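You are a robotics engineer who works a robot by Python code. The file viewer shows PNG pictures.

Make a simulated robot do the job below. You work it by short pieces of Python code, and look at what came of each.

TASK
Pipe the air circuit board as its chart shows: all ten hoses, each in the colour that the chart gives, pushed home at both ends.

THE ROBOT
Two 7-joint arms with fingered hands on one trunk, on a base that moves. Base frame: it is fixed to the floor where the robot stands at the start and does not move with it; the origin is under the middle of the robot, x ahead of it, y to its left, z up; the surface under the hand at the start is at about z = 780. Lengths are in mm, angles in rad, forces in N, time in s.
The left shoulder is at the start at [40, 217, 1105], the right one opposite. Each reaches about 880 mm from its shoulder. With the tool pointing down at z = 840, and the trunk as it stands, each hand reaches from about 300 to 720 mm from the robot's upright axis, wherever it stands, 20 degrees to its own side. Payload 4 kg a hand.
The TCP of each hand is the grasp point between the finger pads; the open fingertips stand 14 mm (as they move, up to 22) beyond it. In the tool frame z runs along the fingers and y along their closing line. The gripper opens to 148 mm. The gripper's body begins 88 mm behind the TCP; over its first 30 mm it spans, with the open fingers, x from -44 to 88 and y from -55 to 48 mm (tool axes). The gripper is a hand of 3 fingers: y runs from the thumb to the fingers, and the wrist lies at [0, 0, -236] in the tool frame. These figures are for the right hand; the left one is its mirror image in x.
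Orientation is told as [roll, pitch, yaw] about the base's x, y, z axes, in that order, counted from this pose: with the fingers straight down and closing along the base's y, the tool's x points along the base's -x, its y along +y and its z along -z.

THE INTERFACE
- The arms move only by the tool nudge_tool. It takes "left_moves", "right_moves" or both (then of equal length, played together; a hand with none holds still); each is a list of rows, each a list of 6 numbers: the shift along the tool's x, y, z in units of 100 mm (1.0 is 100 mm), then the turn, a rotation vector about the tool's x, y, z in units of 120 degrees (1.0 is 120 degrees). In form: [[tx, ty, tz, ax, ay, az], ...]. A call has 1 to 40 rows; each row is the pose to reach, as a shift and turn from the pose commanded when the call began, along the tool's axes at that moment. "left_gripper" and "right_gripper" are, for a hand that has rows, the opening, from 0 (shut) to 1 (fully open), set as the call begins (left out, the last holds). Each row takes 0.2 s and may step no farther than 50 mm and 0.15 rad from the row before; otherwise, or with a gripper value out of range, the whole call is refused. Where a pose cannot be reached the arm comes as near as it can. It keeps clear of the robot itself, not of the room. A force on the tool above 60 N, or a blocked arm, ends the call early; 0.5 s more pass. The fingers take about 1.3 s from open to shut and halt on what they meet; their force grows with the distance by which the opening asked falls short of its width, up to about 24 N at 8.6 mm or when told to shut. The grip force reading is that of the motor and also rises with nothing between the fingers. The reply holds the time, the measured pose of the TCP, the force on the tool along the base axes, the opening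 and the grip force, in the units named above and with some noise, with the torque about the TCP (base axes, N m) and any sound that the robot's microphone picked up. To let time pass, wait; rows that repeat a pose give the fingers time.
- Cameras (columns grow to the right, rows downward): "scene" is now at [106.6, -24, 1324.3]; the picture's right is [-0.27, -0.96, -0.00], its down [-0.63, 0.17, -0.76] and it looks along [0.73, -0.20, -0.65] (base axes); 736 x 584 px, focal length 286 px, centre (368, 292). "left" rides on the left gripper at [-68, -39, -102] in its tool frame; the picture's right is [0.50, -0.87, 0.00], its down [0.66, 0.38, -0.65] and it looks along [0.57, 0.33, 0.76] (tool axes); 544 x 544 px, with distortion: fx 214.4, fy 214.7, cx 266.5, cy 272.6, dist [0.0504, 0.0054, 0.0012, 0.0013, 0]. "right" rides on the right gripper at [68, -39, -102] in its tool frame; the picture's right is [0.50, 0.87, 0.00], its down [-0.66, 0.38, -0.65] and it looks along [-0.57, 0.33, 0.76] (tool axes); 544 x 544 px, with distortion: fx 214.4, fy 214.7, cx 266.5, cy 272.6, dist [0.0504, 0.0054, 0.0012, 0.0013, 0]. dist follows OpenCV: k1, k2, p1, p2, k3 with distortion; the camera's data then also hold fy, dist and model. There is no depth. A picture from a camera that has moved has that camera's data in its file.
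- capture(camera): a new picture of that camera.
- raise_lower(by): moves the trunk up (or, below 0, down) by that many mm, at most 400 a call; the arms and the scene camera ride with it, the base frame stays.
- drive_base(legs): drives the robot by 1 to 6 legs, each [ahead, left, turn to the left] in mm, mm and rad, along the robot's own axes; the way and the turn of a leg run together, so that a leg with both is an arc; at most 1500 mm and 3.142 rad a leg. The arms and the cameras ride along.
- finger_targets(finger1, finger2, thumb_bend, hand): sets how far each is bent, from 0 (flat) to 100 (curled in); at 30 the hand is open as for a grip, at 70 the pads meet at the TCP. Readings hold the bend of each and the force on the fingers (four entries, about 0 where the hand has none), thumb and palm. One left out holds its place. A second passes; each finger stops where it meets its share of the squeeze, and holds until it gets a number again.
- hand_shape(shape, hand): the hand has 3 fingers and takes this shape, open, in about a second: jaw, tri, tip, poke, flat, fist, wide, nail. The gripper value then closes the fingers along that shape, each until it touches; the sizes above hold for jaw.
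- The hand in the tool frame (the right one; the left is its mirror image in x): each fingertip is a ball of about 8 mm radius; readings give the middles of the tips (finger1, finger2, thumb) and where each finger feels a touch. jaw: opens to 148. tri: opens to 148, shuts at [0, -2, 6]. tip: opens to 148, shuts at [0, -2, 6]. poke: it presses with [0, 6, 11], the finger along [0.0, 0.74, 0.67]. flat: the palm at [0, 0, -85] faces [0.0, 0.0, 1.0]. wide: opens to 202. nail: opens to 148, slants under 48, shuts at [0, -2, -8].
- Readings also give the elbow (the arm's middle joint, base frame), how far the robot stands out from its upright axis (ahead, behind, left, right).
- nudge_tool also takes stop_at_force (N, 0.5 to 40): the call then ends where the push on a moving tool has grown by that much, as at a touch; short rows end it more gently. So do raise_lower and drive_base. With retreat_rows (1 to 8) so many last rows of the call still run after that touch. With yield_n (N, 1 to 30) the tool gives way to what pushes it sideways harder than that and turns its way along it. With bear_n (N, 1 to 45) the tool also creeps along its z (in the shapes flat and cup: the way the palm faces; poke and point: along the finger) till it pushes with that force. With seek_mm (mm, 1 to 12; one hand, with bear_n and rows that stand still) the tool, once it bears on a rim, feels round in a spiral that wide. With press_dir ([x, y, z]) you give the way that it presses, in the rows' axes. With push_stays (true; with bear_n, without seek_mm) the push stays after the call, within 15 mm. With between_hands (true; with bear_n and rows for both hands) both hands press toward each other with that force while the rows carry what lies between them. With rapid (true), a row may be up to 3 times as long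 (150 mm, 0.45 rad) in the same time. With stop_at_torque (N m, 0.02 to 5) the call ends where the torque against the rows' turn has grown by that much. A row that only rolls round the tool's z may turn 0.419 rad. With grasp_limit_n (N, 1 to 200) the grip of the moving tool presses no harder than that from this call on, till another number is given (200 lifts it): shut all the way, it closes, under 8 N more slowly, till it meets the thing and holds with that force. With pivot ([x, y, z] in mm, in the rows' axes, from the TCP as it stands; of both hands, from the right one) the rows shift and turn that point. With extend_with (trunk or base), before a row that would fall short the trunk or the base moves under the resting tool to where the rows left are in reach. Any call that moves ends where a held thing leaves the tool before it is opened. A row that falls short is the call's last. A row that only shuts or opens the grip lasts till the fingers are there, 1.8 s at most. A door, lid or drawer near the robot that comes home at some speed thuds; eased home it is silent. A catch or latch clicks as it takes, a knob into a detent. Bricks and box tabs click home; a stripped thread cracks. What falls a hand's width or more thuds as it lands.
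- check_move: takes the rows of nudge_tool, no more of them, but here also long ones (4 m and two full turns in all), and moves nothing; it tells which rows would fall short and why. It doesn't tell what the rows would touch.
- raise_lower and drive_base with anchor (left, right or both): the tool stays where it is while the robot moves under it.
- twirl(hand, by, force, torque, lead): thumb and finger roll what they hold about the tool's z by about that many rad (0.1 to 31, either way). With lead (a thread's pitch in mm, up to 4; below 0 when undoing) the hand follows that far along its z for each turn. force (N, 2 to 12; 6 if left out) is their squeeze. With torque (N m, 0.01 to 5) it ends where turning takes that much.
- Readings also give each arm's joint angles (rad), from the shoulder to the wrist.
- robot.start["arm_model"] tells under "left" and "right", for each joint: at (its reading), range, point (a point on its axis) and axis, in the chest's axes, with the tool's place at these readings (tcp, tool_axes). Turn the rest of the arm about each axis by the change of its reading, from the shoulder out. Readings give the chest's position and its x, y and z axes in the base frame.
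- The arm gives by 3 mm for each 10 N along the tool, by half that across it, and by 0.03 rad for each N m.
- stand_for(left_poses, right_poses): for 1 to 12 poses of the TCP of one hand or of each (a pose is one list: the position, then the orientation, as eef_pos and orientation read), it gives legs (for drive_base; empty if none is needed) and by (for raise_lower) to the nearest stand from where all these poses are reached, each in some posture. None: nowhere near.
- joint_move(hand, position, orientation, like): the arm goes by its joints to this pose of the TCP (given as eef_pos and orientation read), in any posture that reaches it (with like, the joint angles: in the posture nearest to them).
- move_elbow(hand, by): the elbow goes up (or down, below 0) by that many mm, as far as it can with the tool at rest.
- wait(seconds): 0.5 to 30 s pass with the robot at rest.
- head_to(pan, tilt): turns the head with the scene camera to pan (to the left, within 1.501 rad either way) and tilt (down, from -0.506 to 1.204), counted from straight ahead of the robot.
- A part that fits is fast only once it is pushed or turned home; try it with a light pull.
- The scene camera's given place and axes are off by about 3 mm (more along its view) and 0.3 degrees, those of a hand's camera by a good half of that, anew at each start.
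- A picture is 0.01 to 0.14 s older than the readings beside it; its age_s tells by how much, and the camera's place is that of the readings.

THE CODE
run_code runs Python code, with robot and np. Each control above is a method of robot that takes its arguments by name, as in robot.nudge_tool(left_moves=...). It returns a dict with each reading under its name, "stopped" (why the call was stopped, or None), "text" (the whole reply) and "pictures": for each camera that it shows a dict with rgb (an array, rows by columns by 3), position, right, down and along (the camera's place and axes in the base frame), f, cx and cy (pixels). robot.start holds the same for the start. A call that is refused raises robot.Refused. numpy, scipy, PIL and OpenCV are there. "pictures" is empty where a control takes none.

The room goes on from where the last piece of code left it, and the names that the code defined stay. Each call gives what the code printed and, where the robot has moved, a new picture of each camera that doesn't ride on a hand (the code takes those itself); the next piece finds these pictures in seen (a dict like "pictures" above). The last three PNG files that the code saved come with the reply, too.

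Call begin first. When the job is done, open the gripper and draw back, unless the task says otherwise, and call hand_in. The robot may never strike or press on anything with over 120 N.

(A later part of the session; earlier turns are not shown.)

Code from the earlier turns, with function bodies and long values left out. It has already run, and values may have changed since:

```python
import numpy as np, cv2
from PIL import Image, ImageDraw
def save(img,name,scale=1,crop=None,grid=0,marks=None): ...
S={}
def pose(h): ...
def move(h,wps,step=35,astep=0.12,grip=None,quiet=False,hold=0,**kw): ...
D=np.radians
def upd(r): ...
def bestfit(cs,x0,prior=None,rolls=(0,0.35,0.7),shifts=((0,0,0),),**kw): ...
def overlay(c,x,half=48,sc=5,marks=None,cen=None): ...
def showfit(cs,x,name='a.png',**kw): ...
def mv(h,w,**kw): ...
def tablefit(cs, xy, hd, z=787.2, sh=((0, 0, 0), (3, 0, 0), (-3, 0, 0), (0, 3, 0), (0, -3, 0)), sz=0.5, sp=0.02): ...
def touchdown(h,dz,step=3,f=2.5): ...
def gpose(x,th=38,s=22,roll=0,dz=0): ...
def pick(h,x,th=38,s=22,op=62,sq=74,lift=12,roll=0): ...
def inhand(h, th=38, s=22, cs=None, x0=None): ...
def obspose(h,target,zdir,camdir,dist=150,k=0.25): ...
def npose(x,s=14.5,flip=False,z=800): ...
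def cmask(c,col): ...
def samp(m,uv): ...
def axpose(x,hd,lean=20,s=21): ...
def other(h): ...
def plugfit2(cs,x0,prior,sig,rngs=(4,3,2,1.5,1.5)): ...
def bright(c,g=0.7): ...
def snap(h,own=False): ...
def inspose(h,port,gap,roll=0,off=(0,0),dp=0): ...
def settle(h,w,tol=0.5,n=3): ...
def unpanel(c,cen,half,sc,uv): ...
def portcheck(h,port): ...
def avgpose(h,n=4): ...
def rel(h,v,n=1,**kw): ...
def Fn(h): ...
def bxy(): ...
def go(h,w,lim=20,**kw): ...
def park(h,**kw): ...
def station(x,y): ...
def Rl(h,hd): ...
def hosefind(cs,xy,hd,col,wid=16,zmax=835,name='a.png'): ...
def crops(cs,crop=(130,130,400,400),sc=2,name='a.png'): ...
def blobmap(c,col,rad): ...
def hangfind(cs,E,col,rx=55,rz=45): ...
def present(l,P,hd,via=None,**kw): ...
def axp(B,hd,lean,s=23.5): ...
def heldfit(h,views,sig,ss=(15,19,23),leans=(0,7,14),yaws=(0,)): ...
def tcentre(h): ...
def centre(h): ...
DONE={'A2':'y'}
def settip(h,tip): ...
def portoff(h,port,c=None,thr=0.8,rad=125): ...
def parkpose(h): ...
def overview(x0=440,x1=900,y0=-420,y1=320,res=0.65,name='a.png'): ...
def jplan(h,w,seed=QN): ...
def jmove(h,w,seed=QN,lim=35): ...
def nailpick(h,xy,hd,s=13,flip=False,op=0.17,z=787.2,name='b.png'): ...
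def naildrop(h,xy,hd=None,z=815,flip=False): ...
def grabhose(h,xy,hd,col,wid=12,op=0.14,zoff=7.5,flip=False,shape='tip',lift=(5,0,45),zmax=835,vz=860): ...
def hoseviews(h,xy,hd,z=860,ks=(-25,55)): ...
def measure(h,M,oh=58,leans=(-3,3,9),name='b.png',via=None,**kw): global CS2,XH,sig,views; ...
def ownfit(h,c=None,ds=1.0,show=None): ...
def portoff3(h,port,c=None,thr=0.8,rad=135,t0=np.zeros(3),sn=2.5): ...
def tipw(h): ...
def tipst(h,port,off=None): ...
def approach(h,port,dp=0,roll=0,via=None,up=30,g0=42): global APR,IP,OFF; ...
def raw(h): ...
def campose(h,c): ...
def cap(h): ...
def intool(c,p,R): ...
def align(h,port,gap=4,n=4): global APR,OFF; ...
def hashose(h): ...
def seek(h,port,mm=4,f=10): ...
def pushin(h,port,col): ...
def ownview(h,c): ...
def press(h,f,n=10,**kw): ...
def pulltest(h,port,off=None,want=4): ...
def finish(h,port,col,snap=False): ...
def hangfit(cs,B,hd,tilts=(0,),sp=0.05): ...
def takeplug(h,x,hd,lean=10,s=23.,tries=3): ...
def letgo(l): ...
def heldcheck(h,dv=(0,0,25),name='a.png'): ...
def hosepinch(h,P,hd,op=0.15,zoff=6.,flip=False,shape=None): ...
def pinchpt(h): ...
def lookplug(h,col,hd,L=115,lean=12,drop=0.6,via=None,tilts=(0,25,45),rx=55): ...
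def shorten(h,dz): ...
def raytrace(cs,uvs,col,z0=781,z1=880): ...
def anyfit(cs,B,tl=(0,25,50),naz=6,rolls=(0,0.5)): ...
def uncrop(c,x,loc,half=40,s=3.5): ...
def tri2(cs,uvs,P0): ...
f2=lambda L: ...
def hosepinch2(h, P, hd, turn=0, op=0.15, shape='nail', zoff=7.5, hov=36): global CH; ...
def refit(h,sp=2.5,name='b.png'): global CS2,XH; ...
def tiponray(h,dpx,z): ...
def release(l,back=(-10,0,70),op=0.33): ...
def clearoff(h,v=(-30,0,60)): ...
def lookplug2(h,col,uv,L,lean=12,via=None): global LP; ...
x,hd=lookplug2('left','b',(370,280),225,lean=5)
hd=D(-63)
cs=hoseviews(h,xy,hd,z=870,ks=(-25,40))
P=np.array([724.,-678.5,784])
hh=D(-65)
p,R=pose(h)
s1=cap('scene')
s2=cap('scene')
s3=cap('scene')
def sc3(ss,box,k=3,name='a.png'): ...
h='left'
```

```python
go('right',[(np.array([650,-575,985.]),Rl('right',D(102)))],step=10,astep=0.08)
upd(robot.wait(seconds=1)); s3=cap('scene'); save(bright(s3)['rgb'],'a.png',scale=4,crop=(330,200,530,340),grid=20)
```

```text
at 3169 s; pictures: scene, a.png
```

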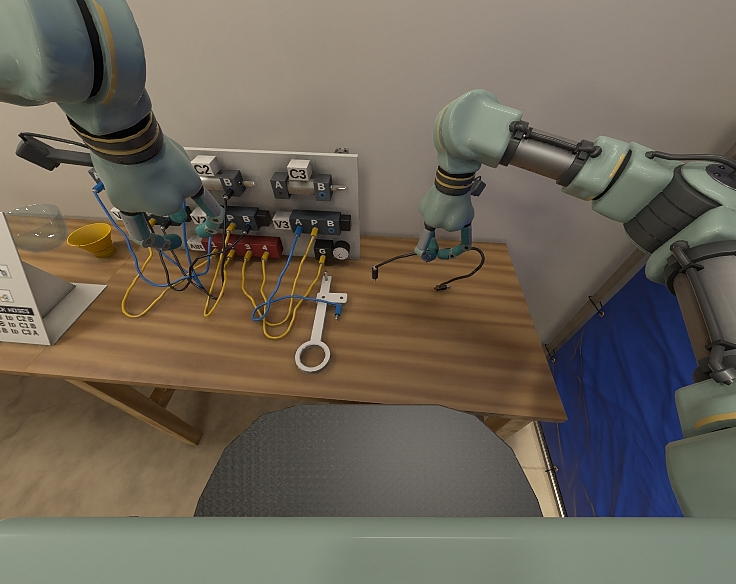

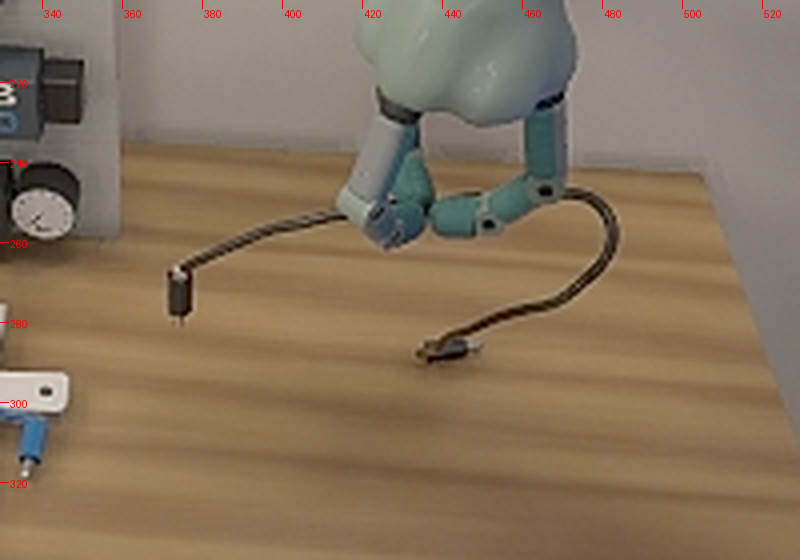

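```python
x,hd=lookplug2(h,'k',(374.5,273),140,lean=12); print(x,np.degrees(hd))
```

```text
guess [ 681.28 -456.02  898.5 ] 76
blob [ 677.77 -459.06  897.5 ] 0.39
hang [ 676.93 -457.09  889.59] [-0.   -0.01 -1.  ] tilt 1 0.72
rel [ 26.31 115.07 -93.4 ] hd 77
[ 676.93 -457.09  889.59    1.48   -1.58   -0.19] 77.12230593245413
at 3174 s; pictures: scene, a.png
```

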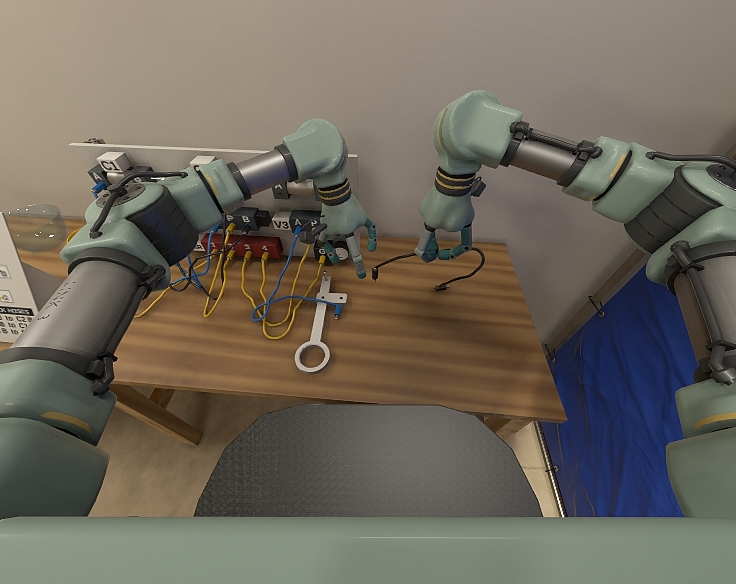

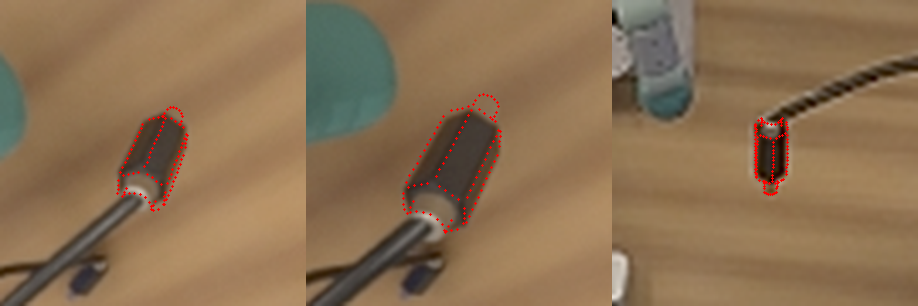

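```python
takeplug(h,x,hd,lean=12,s=22.5)
print(S[h+'_gripper_width'],S[h+'_fingertips'])
c=cap(h); save(bright(c)['rgb'],'a.png',scale=3,crop=(150,150,390,390))
```

```text
refit [-1.24  0.06  2.09] 0.67
recentre [-0.72  1.52 -0.91] 0.7
w 11.9 [21.3, 21.3] centre [ 1.19 -0.55  5.07] 6.6
11.9 [[-9.7, 5.2, 5.2], [9.8, 5.5, 4.9], [0.0, -11.0, 3.0]]
at 3183 s; pictures: scene, a.png
```

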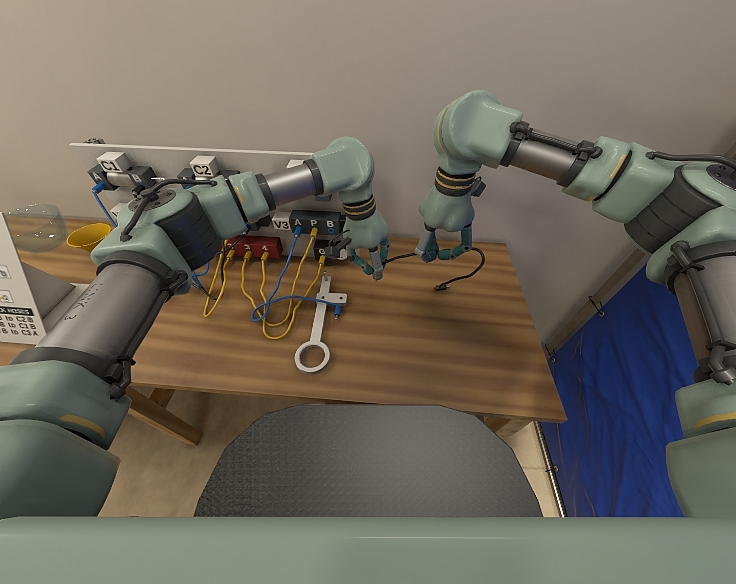

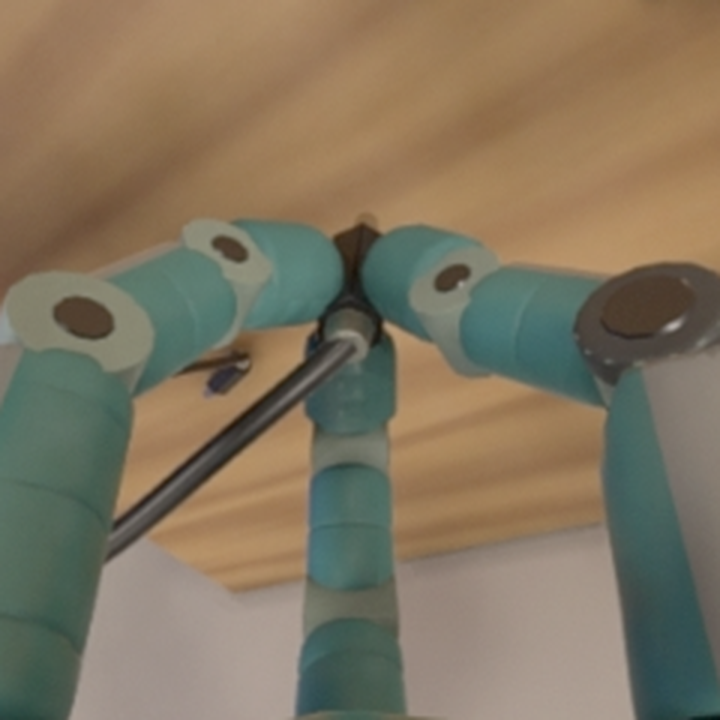

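```python
p,R=pose('right'); move('right',(p+[0,-5,-40],R),step=10,quiet=True)
release('right',(-10,-50,70),op=0.36)
p,R=pose('right'); go('right',(p+[-40,-40,50],R))
p,R=pose(h); go(h,(p+[0,0,40],R),step=12)
upd(robot.wait(seconds=0.5)); s3=cap('scene'); save(bright(s3)['rgb'],'a.png',scale=4,crop=(300,190,530,360),grid=20)
```

```text
at 3195 s; pictures: scene, a.png
```

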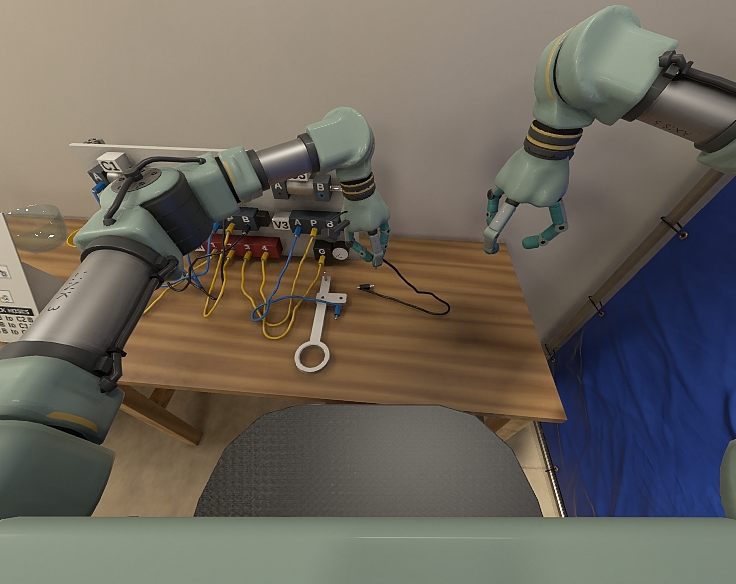

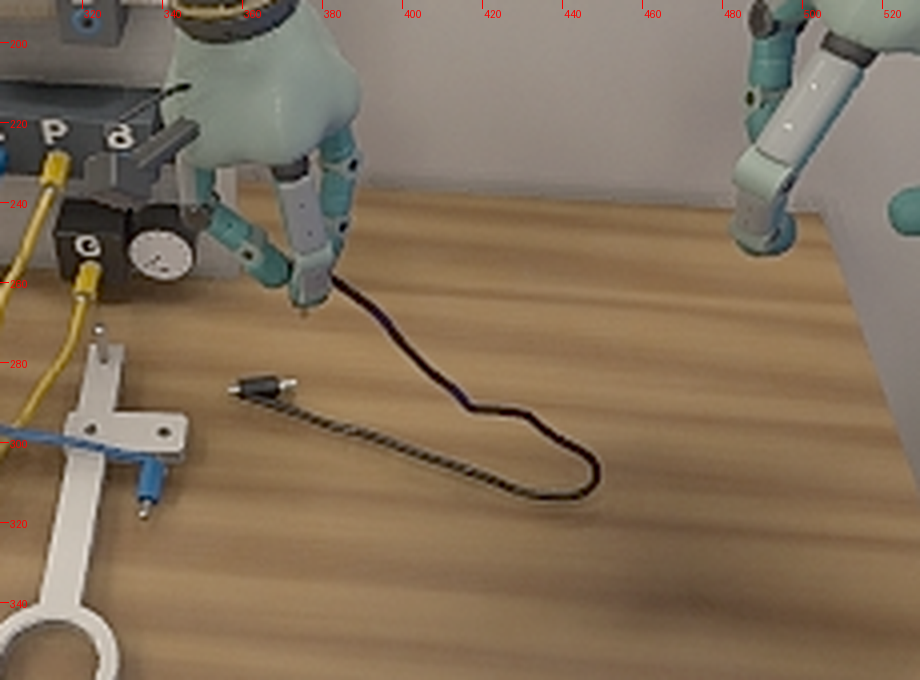

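```python
park('right')
measure(h,(688,-440,945),oh=50,leans=(0,6,12))
```

```text
top [(np.float64(0.57), [1.0, -3.4, 40.0]), (np.float64(0.53), [0.7, -3.5, 40.1]), (np.float64(0.53), [0.8, -2.2, 40.1])]
held: s 23.6 yaw -0.5 pitch 5.1 score 0.57 shifts [ 1.39  0.66 -1.02 -0.31 -0.15 -0.2 ] tip [ 0.87 -3.27 40.07]
right [1.29, 0.956, -1.545, 2.033, 0.881, -0.443, 1.52]
at 3217 s; pictures: scene, b.png
```

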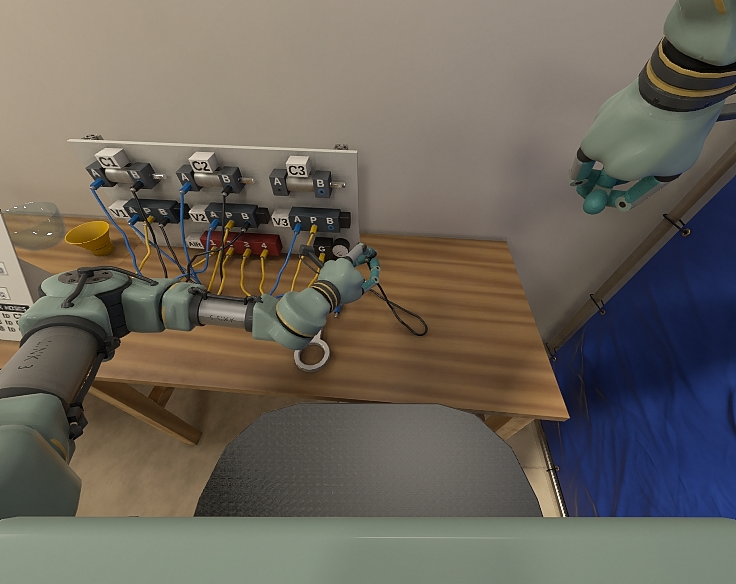

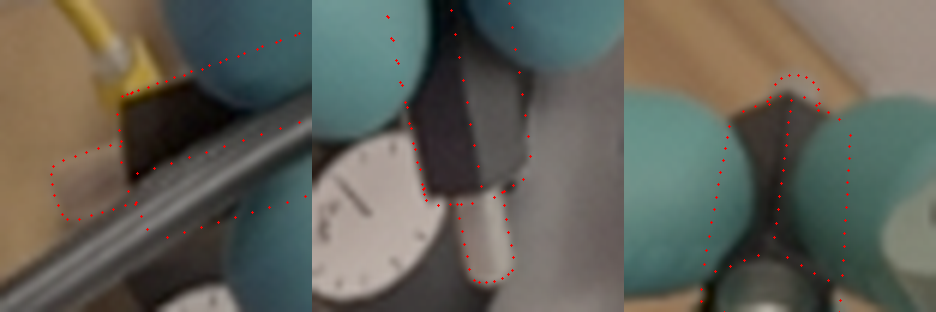

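```python
shorten(h,0.6)
station(122,-405)
port='V3B'; w0=inspose(h,port,45); print(w0[0])
approach(h,port,dp=0,up=10)
s3=cap('scene'); save(bright(s3)['rgb'],'b.png',scale=4,crop=(250,170,480,360),grid=20)
c=cap(h); save(bright(c)['rgb'],'c.png',scale=3,crop=(140,120,400,380))
```

```text
tip [ 0.58 -3.42 39.47]
base [ 120.7 -404.5] 0.008 
[ 736.27 -336.06  915.75]
off3 n,l,z [ 1.75 -0.61 -0.55] ['V3B', 'C3B'] res 0.2
off3 n,l,z [1.75 0.45 0.92] ['C3B'] res 0.0
  err n,l,z [2.16 0.82 0.22]
off3 n,l,z [ 1.75  0.81 -0.1 ] ['C3B'] res 0.0
  err n,l,z [ 0.51 -0.21  0.24]
at 3227 s; pictures: scene, b.png, c.png
```

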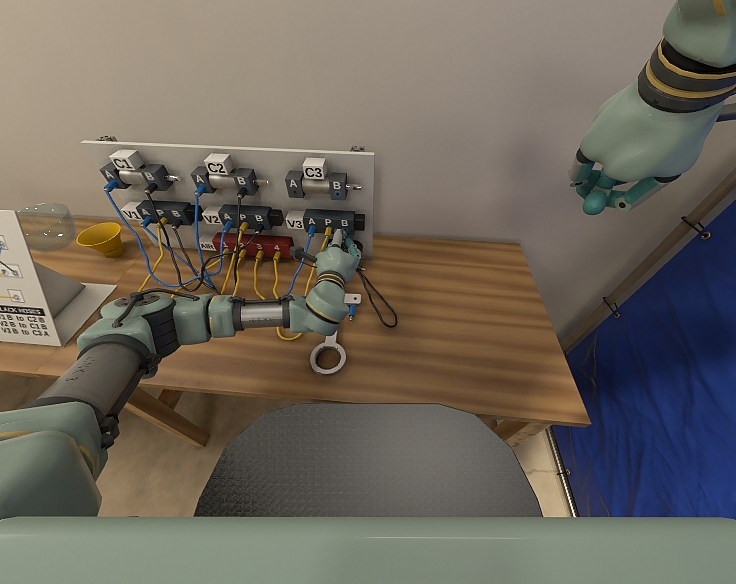

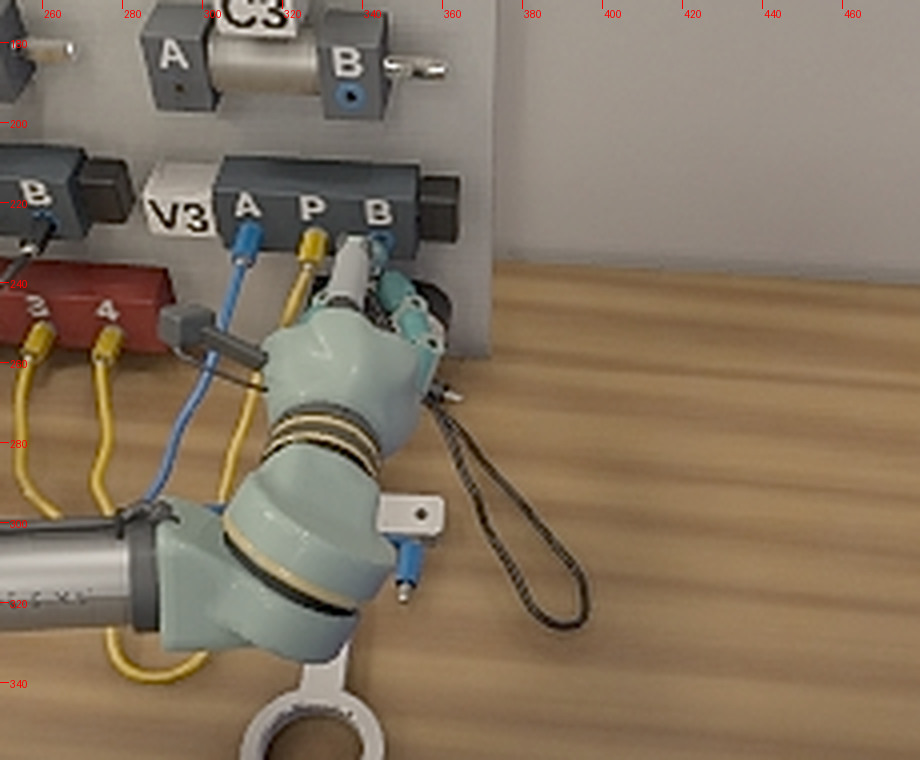

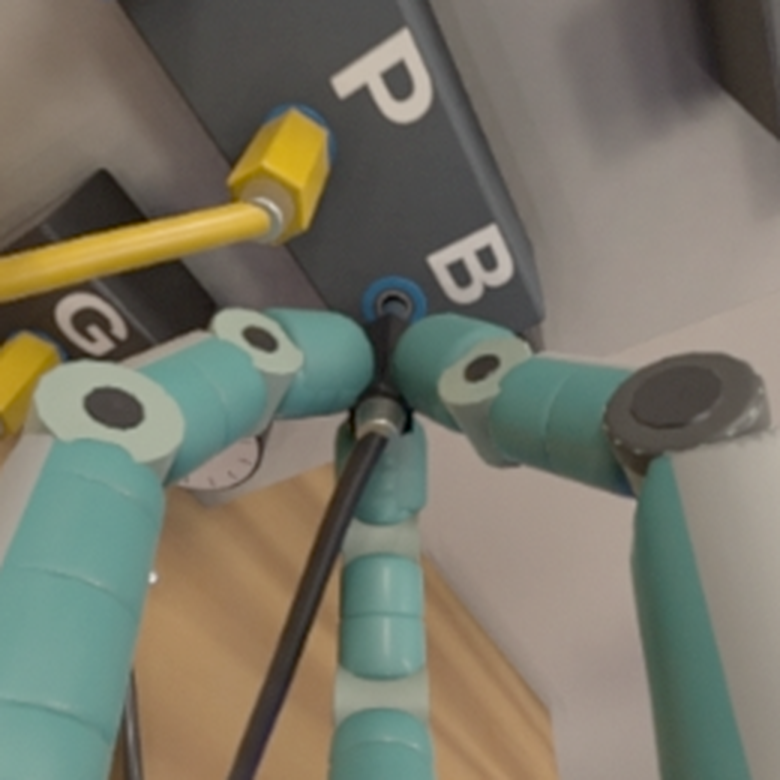

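```python
ok=pushin(h,port,'k'); print(ok,len(DONE))
```

```text
tip depth 5.6 lat -0.9 z -0.0 F [-1.2 -0.1  0.1]
press 19 heard: snap tip depth 12.1 lat -1.0 z -1.4 F [-13.3   1.3   0.6]
press 21  tip depth 12.2 lat -1.0 z -1.3 F [-20.3   2.3   1.2]
tip depth 12.0 lat -1.2 z -1.0 F [ 4.4 -0.1 -0.8]
pull ok True
True 18
at 3248 s; pictures: scene, a.png
```

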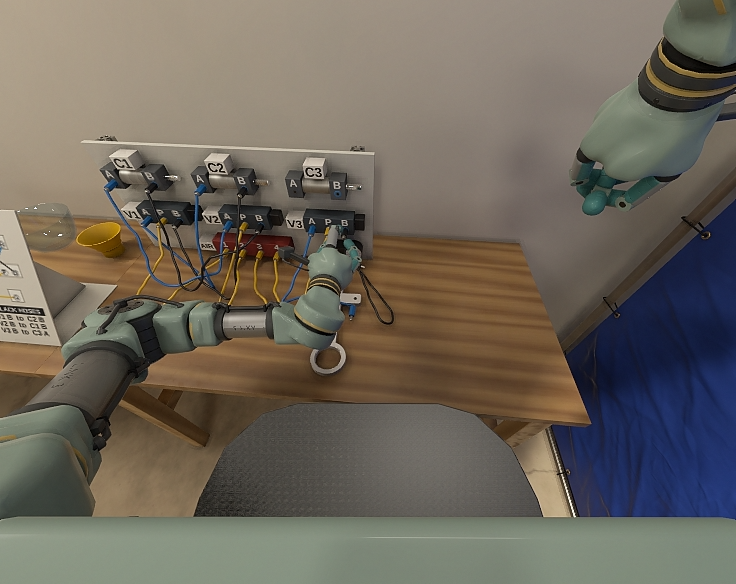

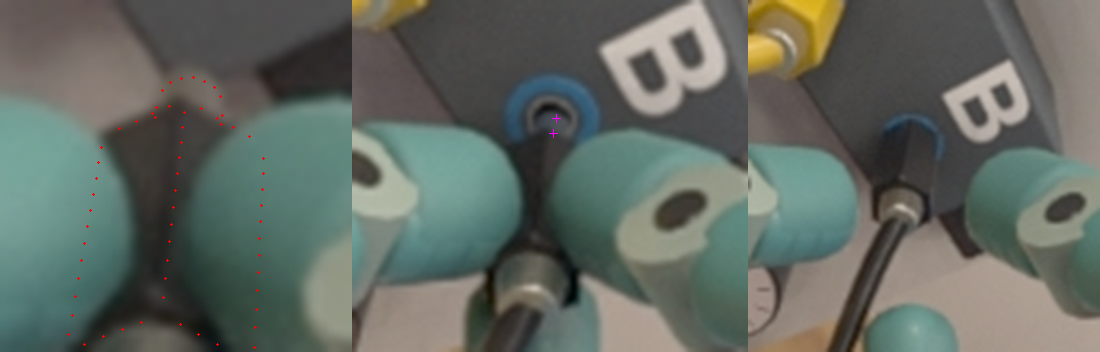

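```python
clearoff(h,(-30,20,60)); park('right')
s=overview(480,900,-620,-80,res=0.55,name='a.png'); print(S['right_joint angles'],S['left_joint angles'])
```

```text
[2.33, 0.831, -1.834, 2.203, 2.443, -2.072, -0.55] [2.114, 0.831, -1.555, 2.19, 2.587, -2.363, -0.337]
at 3257 s; pictures: scene, a.png
```

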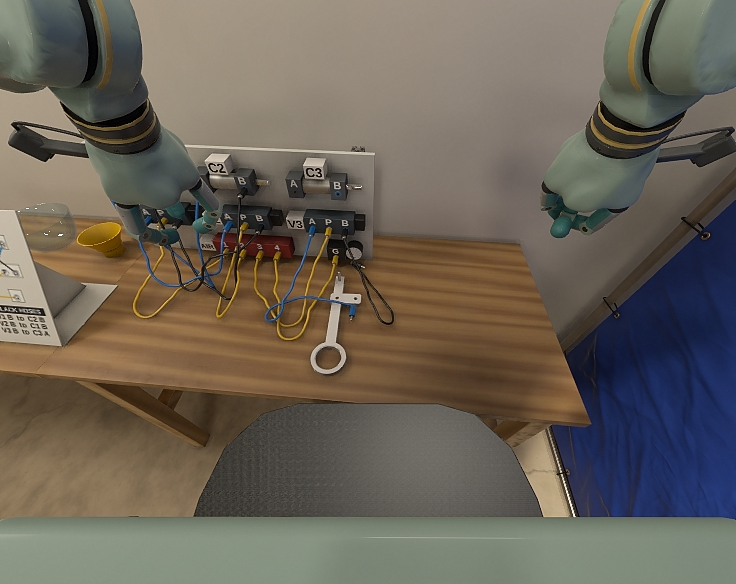

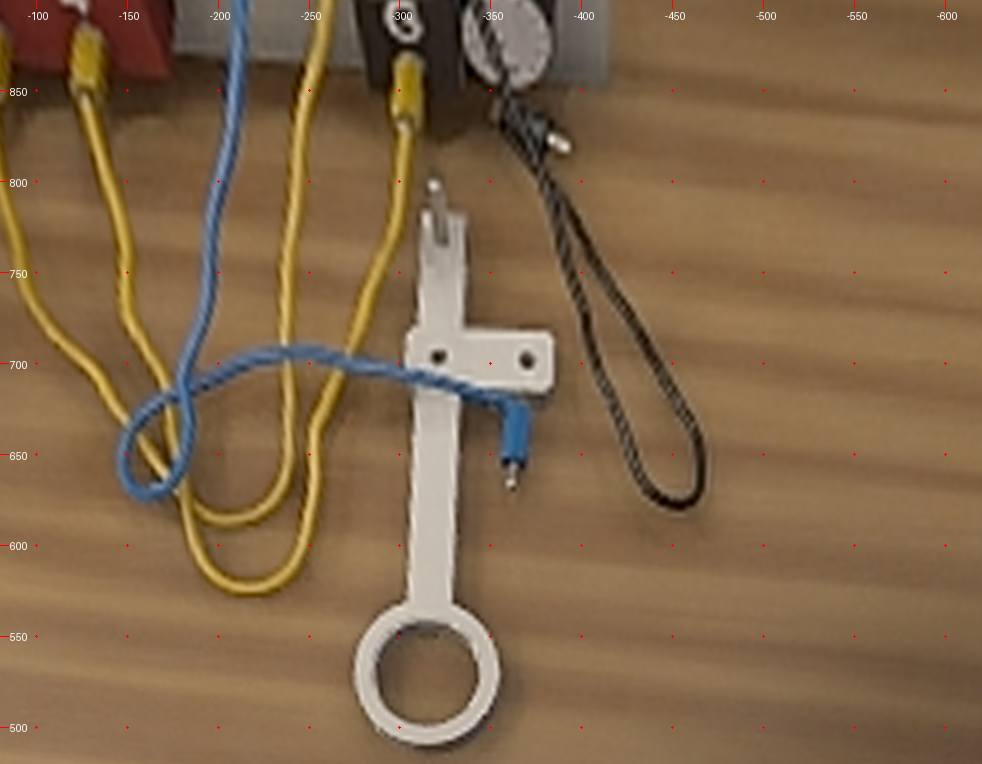

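```python
station(105,-330)
l='left'
if S[l+'_shape']!='tip': upd(robot.hand_shape(shape='tip',hand=l))
xy=(696,-232); hd=D(-88)
go(l,[(np.array([660,-200,1000.]),Rl(l,hd))],grip=0.7)
cs=hoseviews(l,xy,hd,z=880,ks=(-25,40))
P,hh=hosefind(cs,xy,hd,'b',wid=16,zmax=830,name='b.png'); print(P,np.degrees(hh))
Image.fromarray(np.hstack([bright(c)['rgb'] for c in cs])).resize((1632,816),Image.LANCZOS).save('a.png')
```

```text
base [ 104.9 -333.6] -0.005 
left p [ 723.2 -259.   903.2] o [-0.095, 0.017, 1.61] F [-12.0, 3.1, 42.0] w 101.1 gf 0.0 | left joints allow a turn about the tool's z of: [1.396, -5.061]
Traceback (most recent call last):
  File "code290", line 6, in <module>
    cs=hoseviews(l,xy,hd,z=880,ks=(-25,40))
  File "code75", line 20, in hoseviews
    go(h,[(w[0]+[0,0,70],R),w] if i==0 and p[2]>z+90 else w,grip=0.7); upd(robot.wait(seconds=0.5)); cs.append(cap(h))
    ~~^^^^^^^^^^^^^^^^^^^^^^^^^^^^^^^^^^^^^^^^^^^^^^^^^^^^^^^^^^^^^^^
RuntimeError: fell short
at 3264 s; pictures: scene
```

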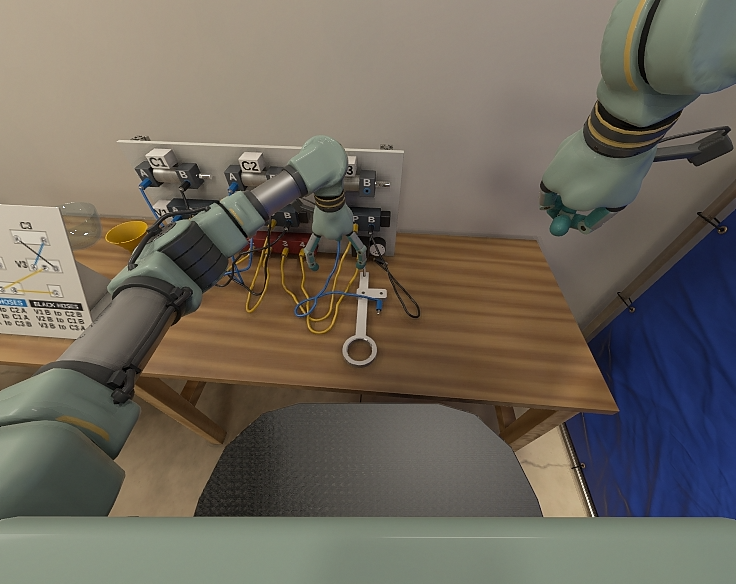

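```python
p,R=pose(l); c0=cap(l)
r=move(l,(p+[-4,0,25],R),step=12); 
p,R=pose(l); r=move(l,(p+[-40,0,30],R),step=15)
upd(robot.wait(seconds=0.5)); print(S['left_ft_force'],S['left_fingertips'])
c=cap(l); s=cap('scene')
Image.fromarray(np.hstack([bright(c0)['rgb'],bright(c)['rgb']])).resize((1632,816),Image.LANCZOS).save('a.png')
```

```text
left p [ 722.6 -259.8  913.7] o [-0.049, 0.009, 1.603] F [-2.8, 1.9, 19.6] w 102.7 gf 0.0 | left joints allow a turn about the tool's z of: [1.745, -5.061]
left p [ 682.5 -258.2  935.7] o [0.003, 0.002, 1.602] F [0.1, 1.5, -0.2] w 102.1 gf 0.0 | left joints allow a turn about the tool's z of: [1.92, -5.061]
[-0.7, -0.2, 0.7] [[-52.2, 30.4, 6.2], [52.7, 30.3, 6.2], [0.0, -59.3, 5.5]]
at 3267 s; pictures: scene, a.png
```

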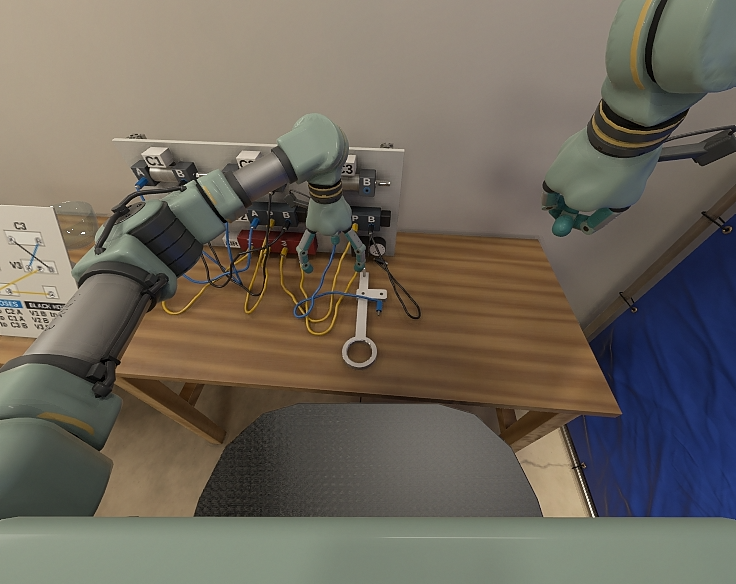

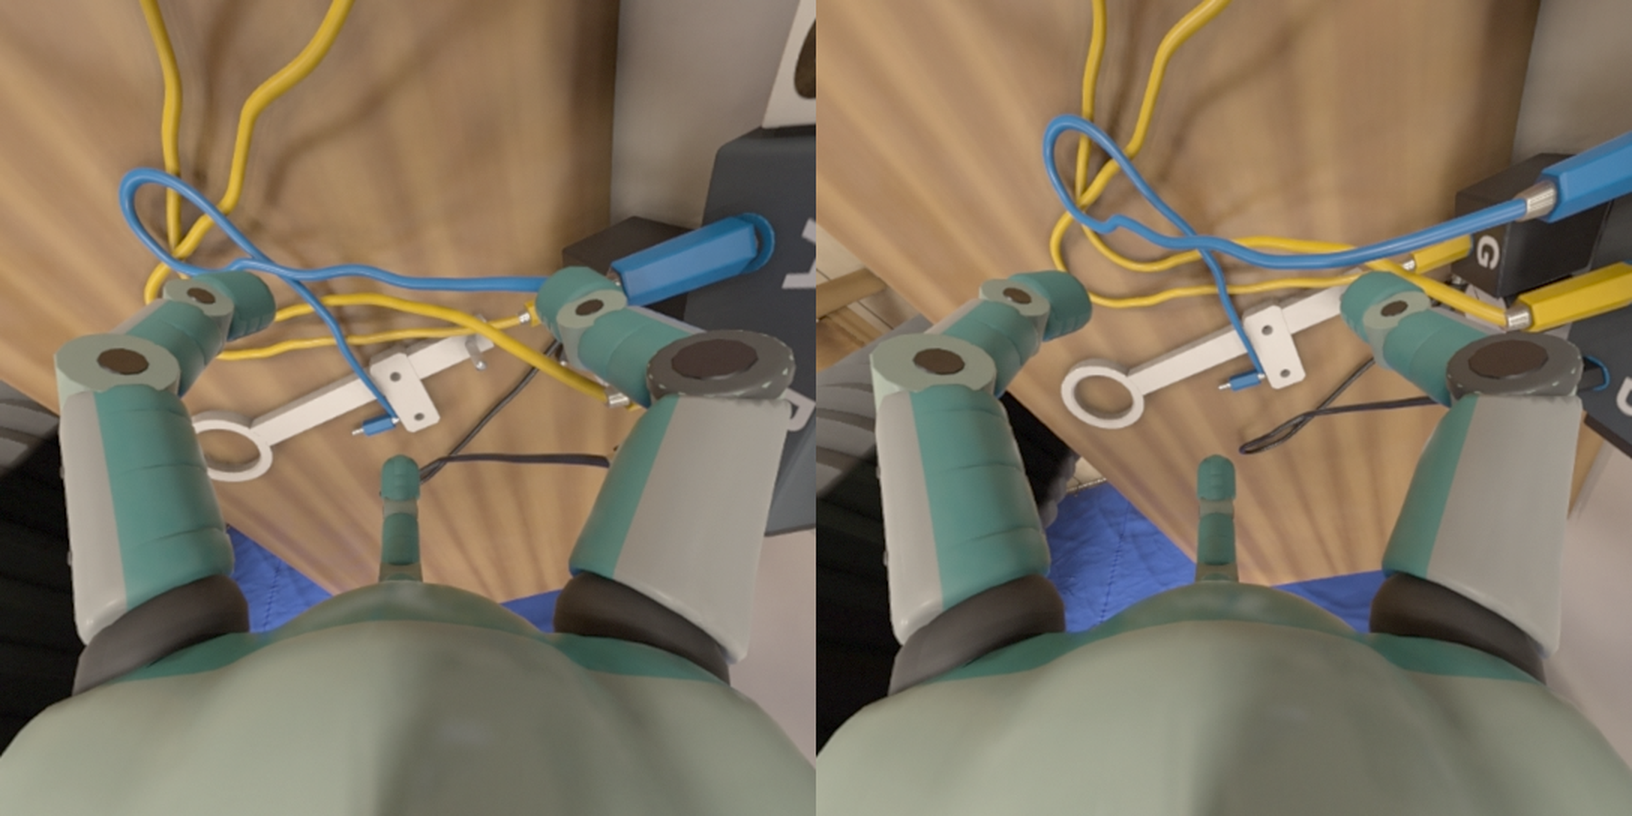

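```python
c1=c; R=Rl(l,D(-88))
go(l,[(np.array([630,-262,935.]),R),(np.array([625,-265,885.]),R)],stop_at_force=5); upd(robot.wait(seconds=0.5)); c2=cap(l)
cs=[c1,c2]
for xy in [(690,-215),(696,-232),(696,-250),(692,-280),(686,-310)]:
    P,hh=hosefind(cs,xy,D(-90),'b',wid=20,zmax=830,name='b.png')
P,hh=hosefind(cs,(696,-232),D(-88),'b',wid=20,zmax=830,name='b.png')
Image.fromarray(np.hstack([bright(c)['rgb'] for c in cs])).resize((1632,816),Image.LANCZOS).save('a.png')
```

```text
hose [ 676. -215.  812.] hd -70 slope 0 score 0.31
hose [ 681.25 -232.    806.  ] hd -70 slope -0.3 score 0.3
hose [ 684.25 -250.    808.  ] hd -90 slope 0.15 score 0.26
hose [ 681. -280.  808.] hd -100 slope 0 score 0.13
hose [ 678.75 -310.    803.  ] hd -90 slope -0.15 score 0.1
hose [ 682.01 -232.49  812.  ] hd -78 slope -0.3 score 0.31
at 3272 s; pictures: scene, b.png, a.png
```

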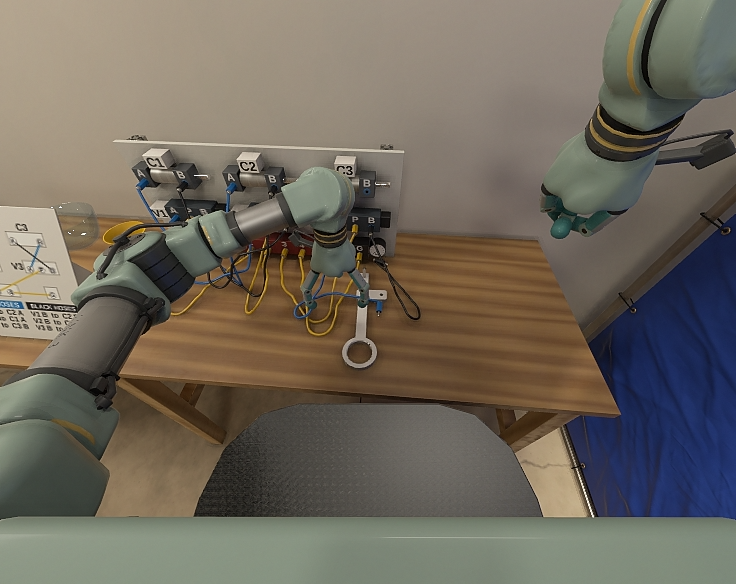

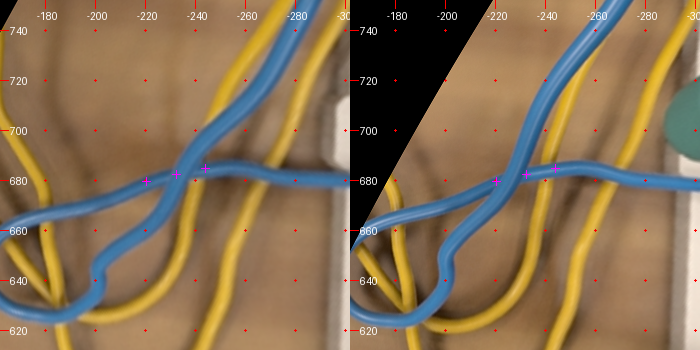

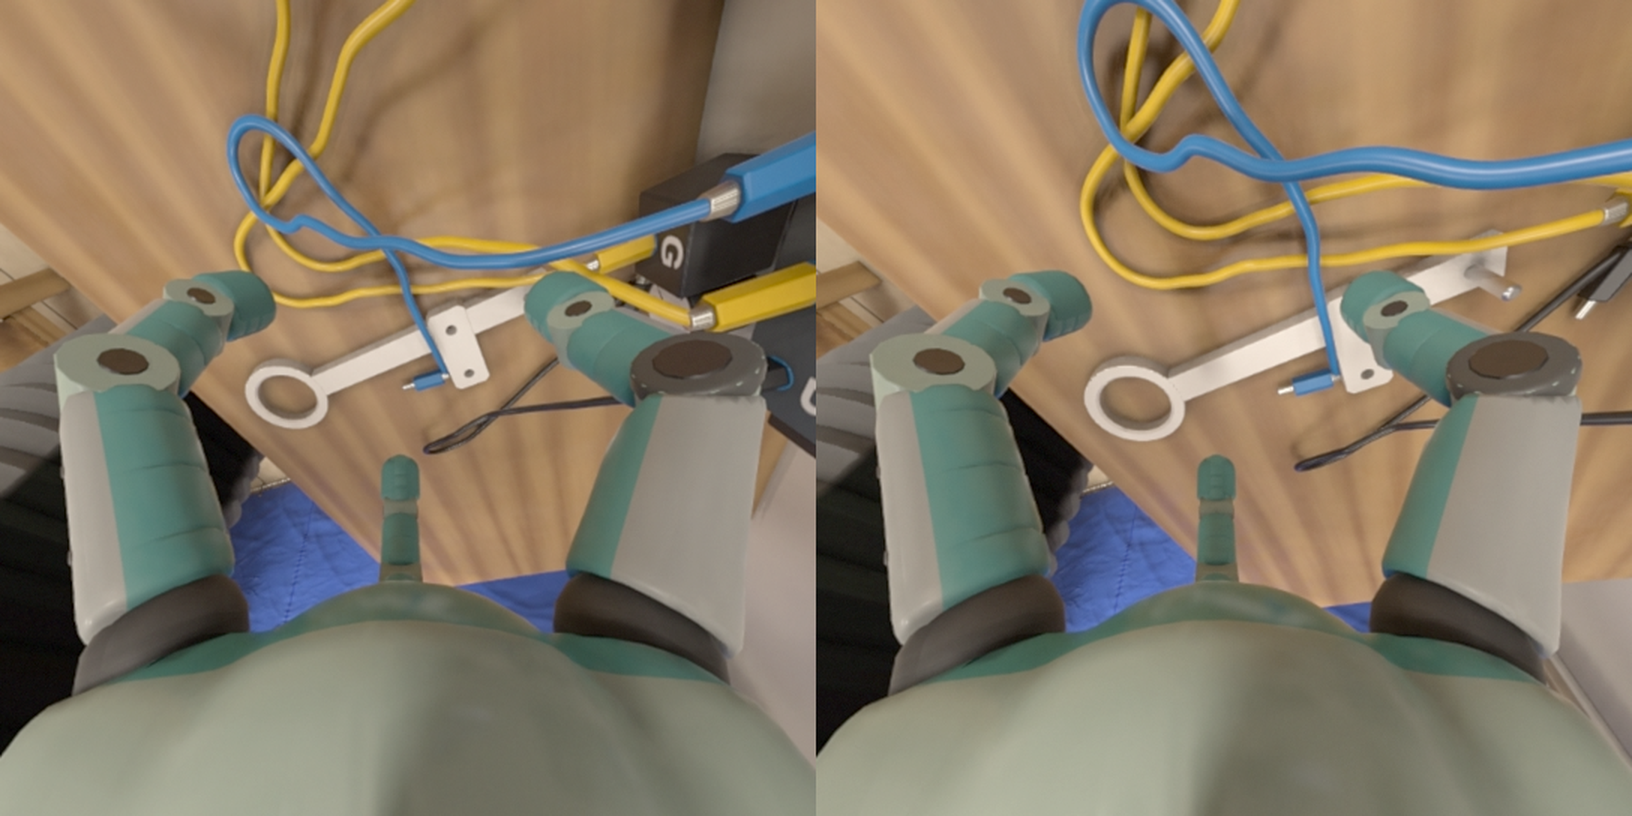

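```python
k=544/816
uvs=[((u-816)*k,v*k) for u,v in [(1160,160),(1230,162),(1280,170),(1330,162),(1400,162),(1470,175),(1550,168)]]
try: print(raytrace([c2,c1],uvs,'b',800,900))
except Exception as e: print(e)
uvs=[((u-816)*k,v*k) for u,v in [(1225,90),(1260,140),(1300,205),(1313,240),(1316,280),(1322,320),(1330,360)]]
print(raytrace([c2,c1],uvs,'b',785,830))
uvs=[((u-816)*k,v*k) for u,v in [(1200,232),(1260,218),(1340,195)]]
print(raytrace([c2,c1],uvs,'y',781,850))
uvs=[((u-816)*k,v*k) for u,v in [(1250,268),(1290,262),(1350,256)]]
print(raytrace([c2,c1],uvs,'y',781,850))
```

```text
[229. 107.] [[638.3, -198.0, 825.2]]
[276. 108.] [[662.4, -210.7, 834.8]]
[309. 113.] [[680.1, -225.9, 810.8], [676.1, -218.9, 853.2]]
[343. 108.] [[688.6, -222.6, 864.5]]
[389. 108.] [[703.5, -230.4, 873.0], [696.8, -224.8, 892.0]]
[436. 117.] [[715.5, -239.8, 881.5]]
[489. 112.] [[727.0, -244.5, 889.2]]
None
[273.  60.] [[669.6, -193.6, 814.2]]
[296.  93.] [[675.8, -212.3, 815.2]]
[323. 137.] [[684.9, -244.8, 801.2]]
[331. 160.] [[684.8, -259.3, 811.2]]
[333. 187.] [[680.8, -279.5, 810.2]]
[337. 213.] [[678.0, -309.8, 800.2]]
[343. 240.] [[675.2, -348.3, 791.0]]
None
[256. 155.] [[636.1, -231.3, 801.0]]
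[296. 145.] [[665.6, -237.1, 815.2]]
[349. 130.] [[705.9, -254.7, 786.0]]
None
[289. 179.] [[652.5, -254.9, 815.2]]
[316. 175.] [[671.4, -262.0, 815.2]]
[356. 171.] [[698.4, -274.2, 814.5]]
None
at 3272 s; pictures: none, as the robot has not moved
```

```python
p,R=pose('left'); go('left',(p+[-20,20,90],R)); park('left')
h='right'
if S[h+'_shape']!='tip': upd(robot.hand_shape(shape='tip',hand=h))
R=Rl(h,D(83))
go(h,[(np.array([620,-330,1000.]),R),(np.array([635,-285,930.]),R)],grip=0.6)
go(h,[(np.array([635,-285,885.]),R)],stop_at_force=5); upd(robot.wait(seconds=0.5)); c3=cap(h)
go(h,[(np.array([690,-300,880.]),R)],stop_at_force=5); upd(robot.wait(seconds=0.5)); c4=cap(h)
for xy in [(684,-255),(682,-275),(678,-305),(680,-290)]:
    P,hh=hosefind([c3,c4],xy,D(-95),'b',wid=12,zmax=825,name='b.png')
Image.fromarray(np.hstack([bright(c)['rgb'] for c in (c3,c4)])).resize((1632,816),Image.LANCZOS).save('a.png')
```

```text
hose [ 684. -255.  807.] hd -95 slope 0.3 score 0.11
hose [ 681.25 -274.93  808.  ] hd -95 slope 0.15 score 0.17
hose [ 678.75 -305.07  804.  ] hd -95 slope -0.3 score 0.24
hose [ 679.25 -289.93  806.  ] hd -95 slope -0.3 score 0.22
at 3287 s; pictures: scene, b.png, a.png
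```

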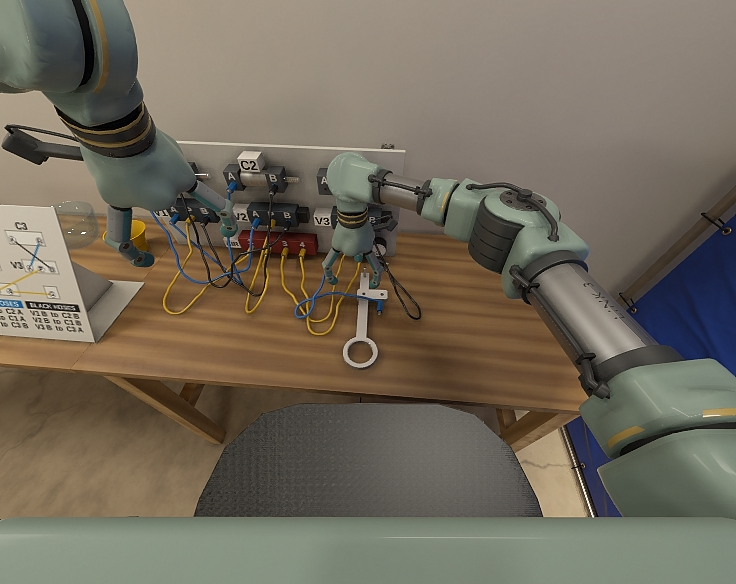

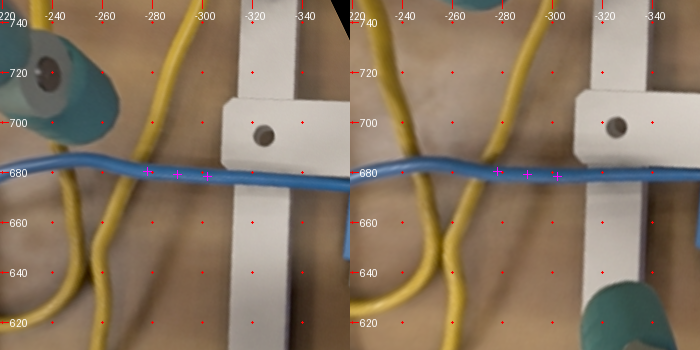

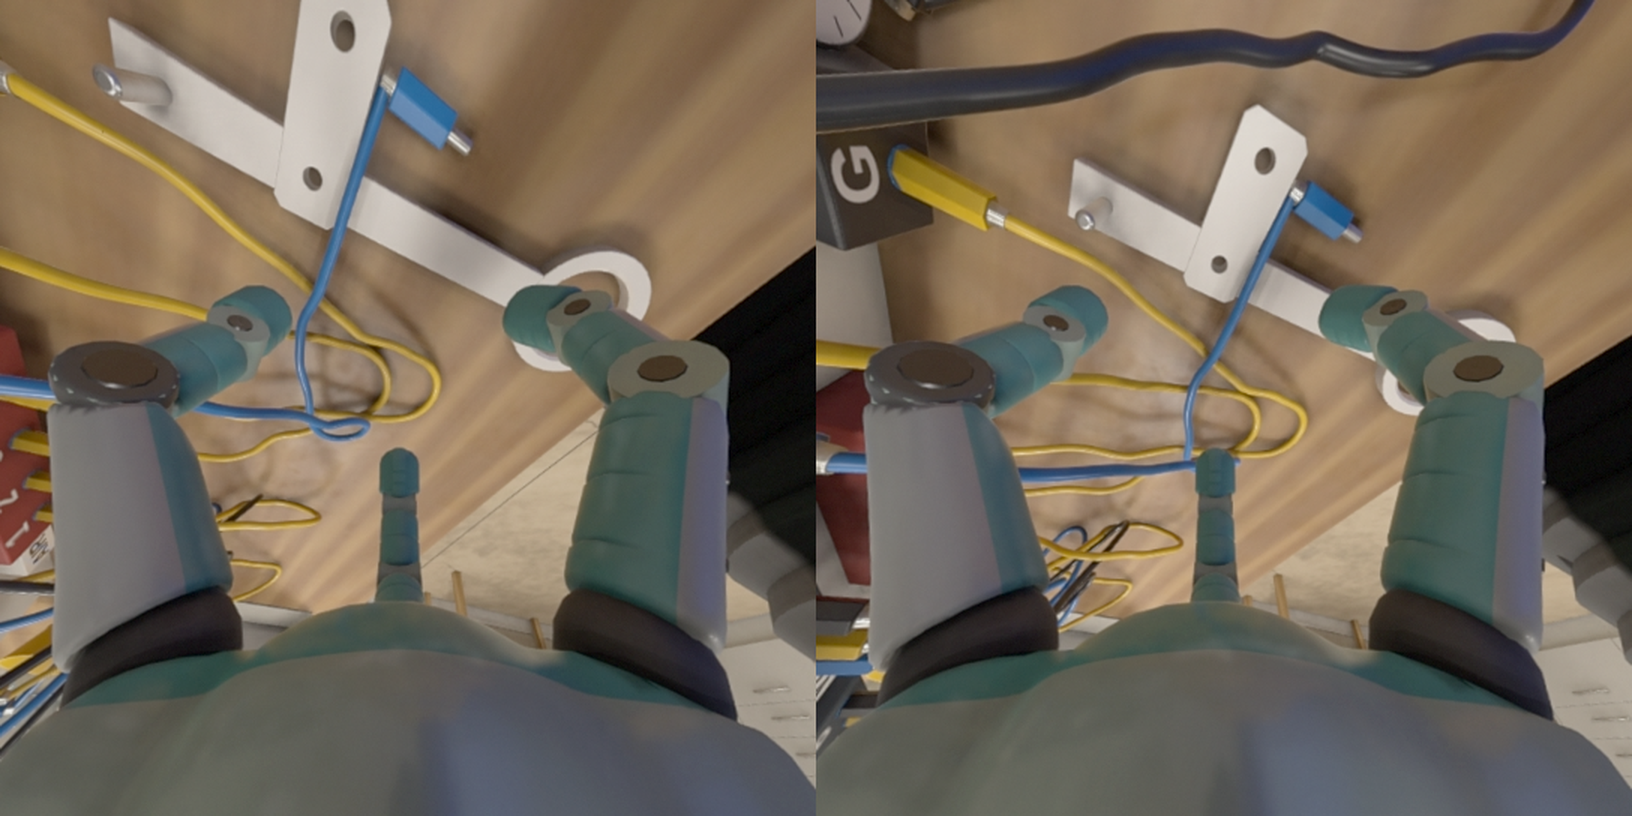

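```python
p,R=pose(h); go(h,(np.array([675,-291,885.]),R),grip=0.14,stop_at_force=5)
P=np.array([679.5,-291,806.])
hosepinch(h,P,D(86),op=0.14,zoff=6.5,shape='tip')
p,R=pose(h); move(h,(p+[0,0,25],R),step=8,stop_at_force=4); upd(robot.wait(seconds=0.5))
print(S[h+'_gripper_width'],S[h+'_fingertips'])
save(bright(cap(h))['rgb'],'a.png',scale=1.6)
```

```text
tip down [-1.11 -0.81 -0.1 ]
w 0.4 14.6 [[9.5, 6.8, 7.2], [-8.0, 6.8, 5.8], [-0.3, -7.9, 6.0]]
right p [ 675.5 -291.1  837.7] o [0.003, -0.003, 1.499] F [0.2, 0.1, 0.1] w 0.4 gf 14.3 | right joints allow a turn about the tool's z of: [4.887, -1.571]
0.4 [[9.5, 6.8, 7.2], [-8.0, 6.8, 5.8], [-0.3, -7.9, 6.0]]
at 3297 s; pictures: scene, a.png
```

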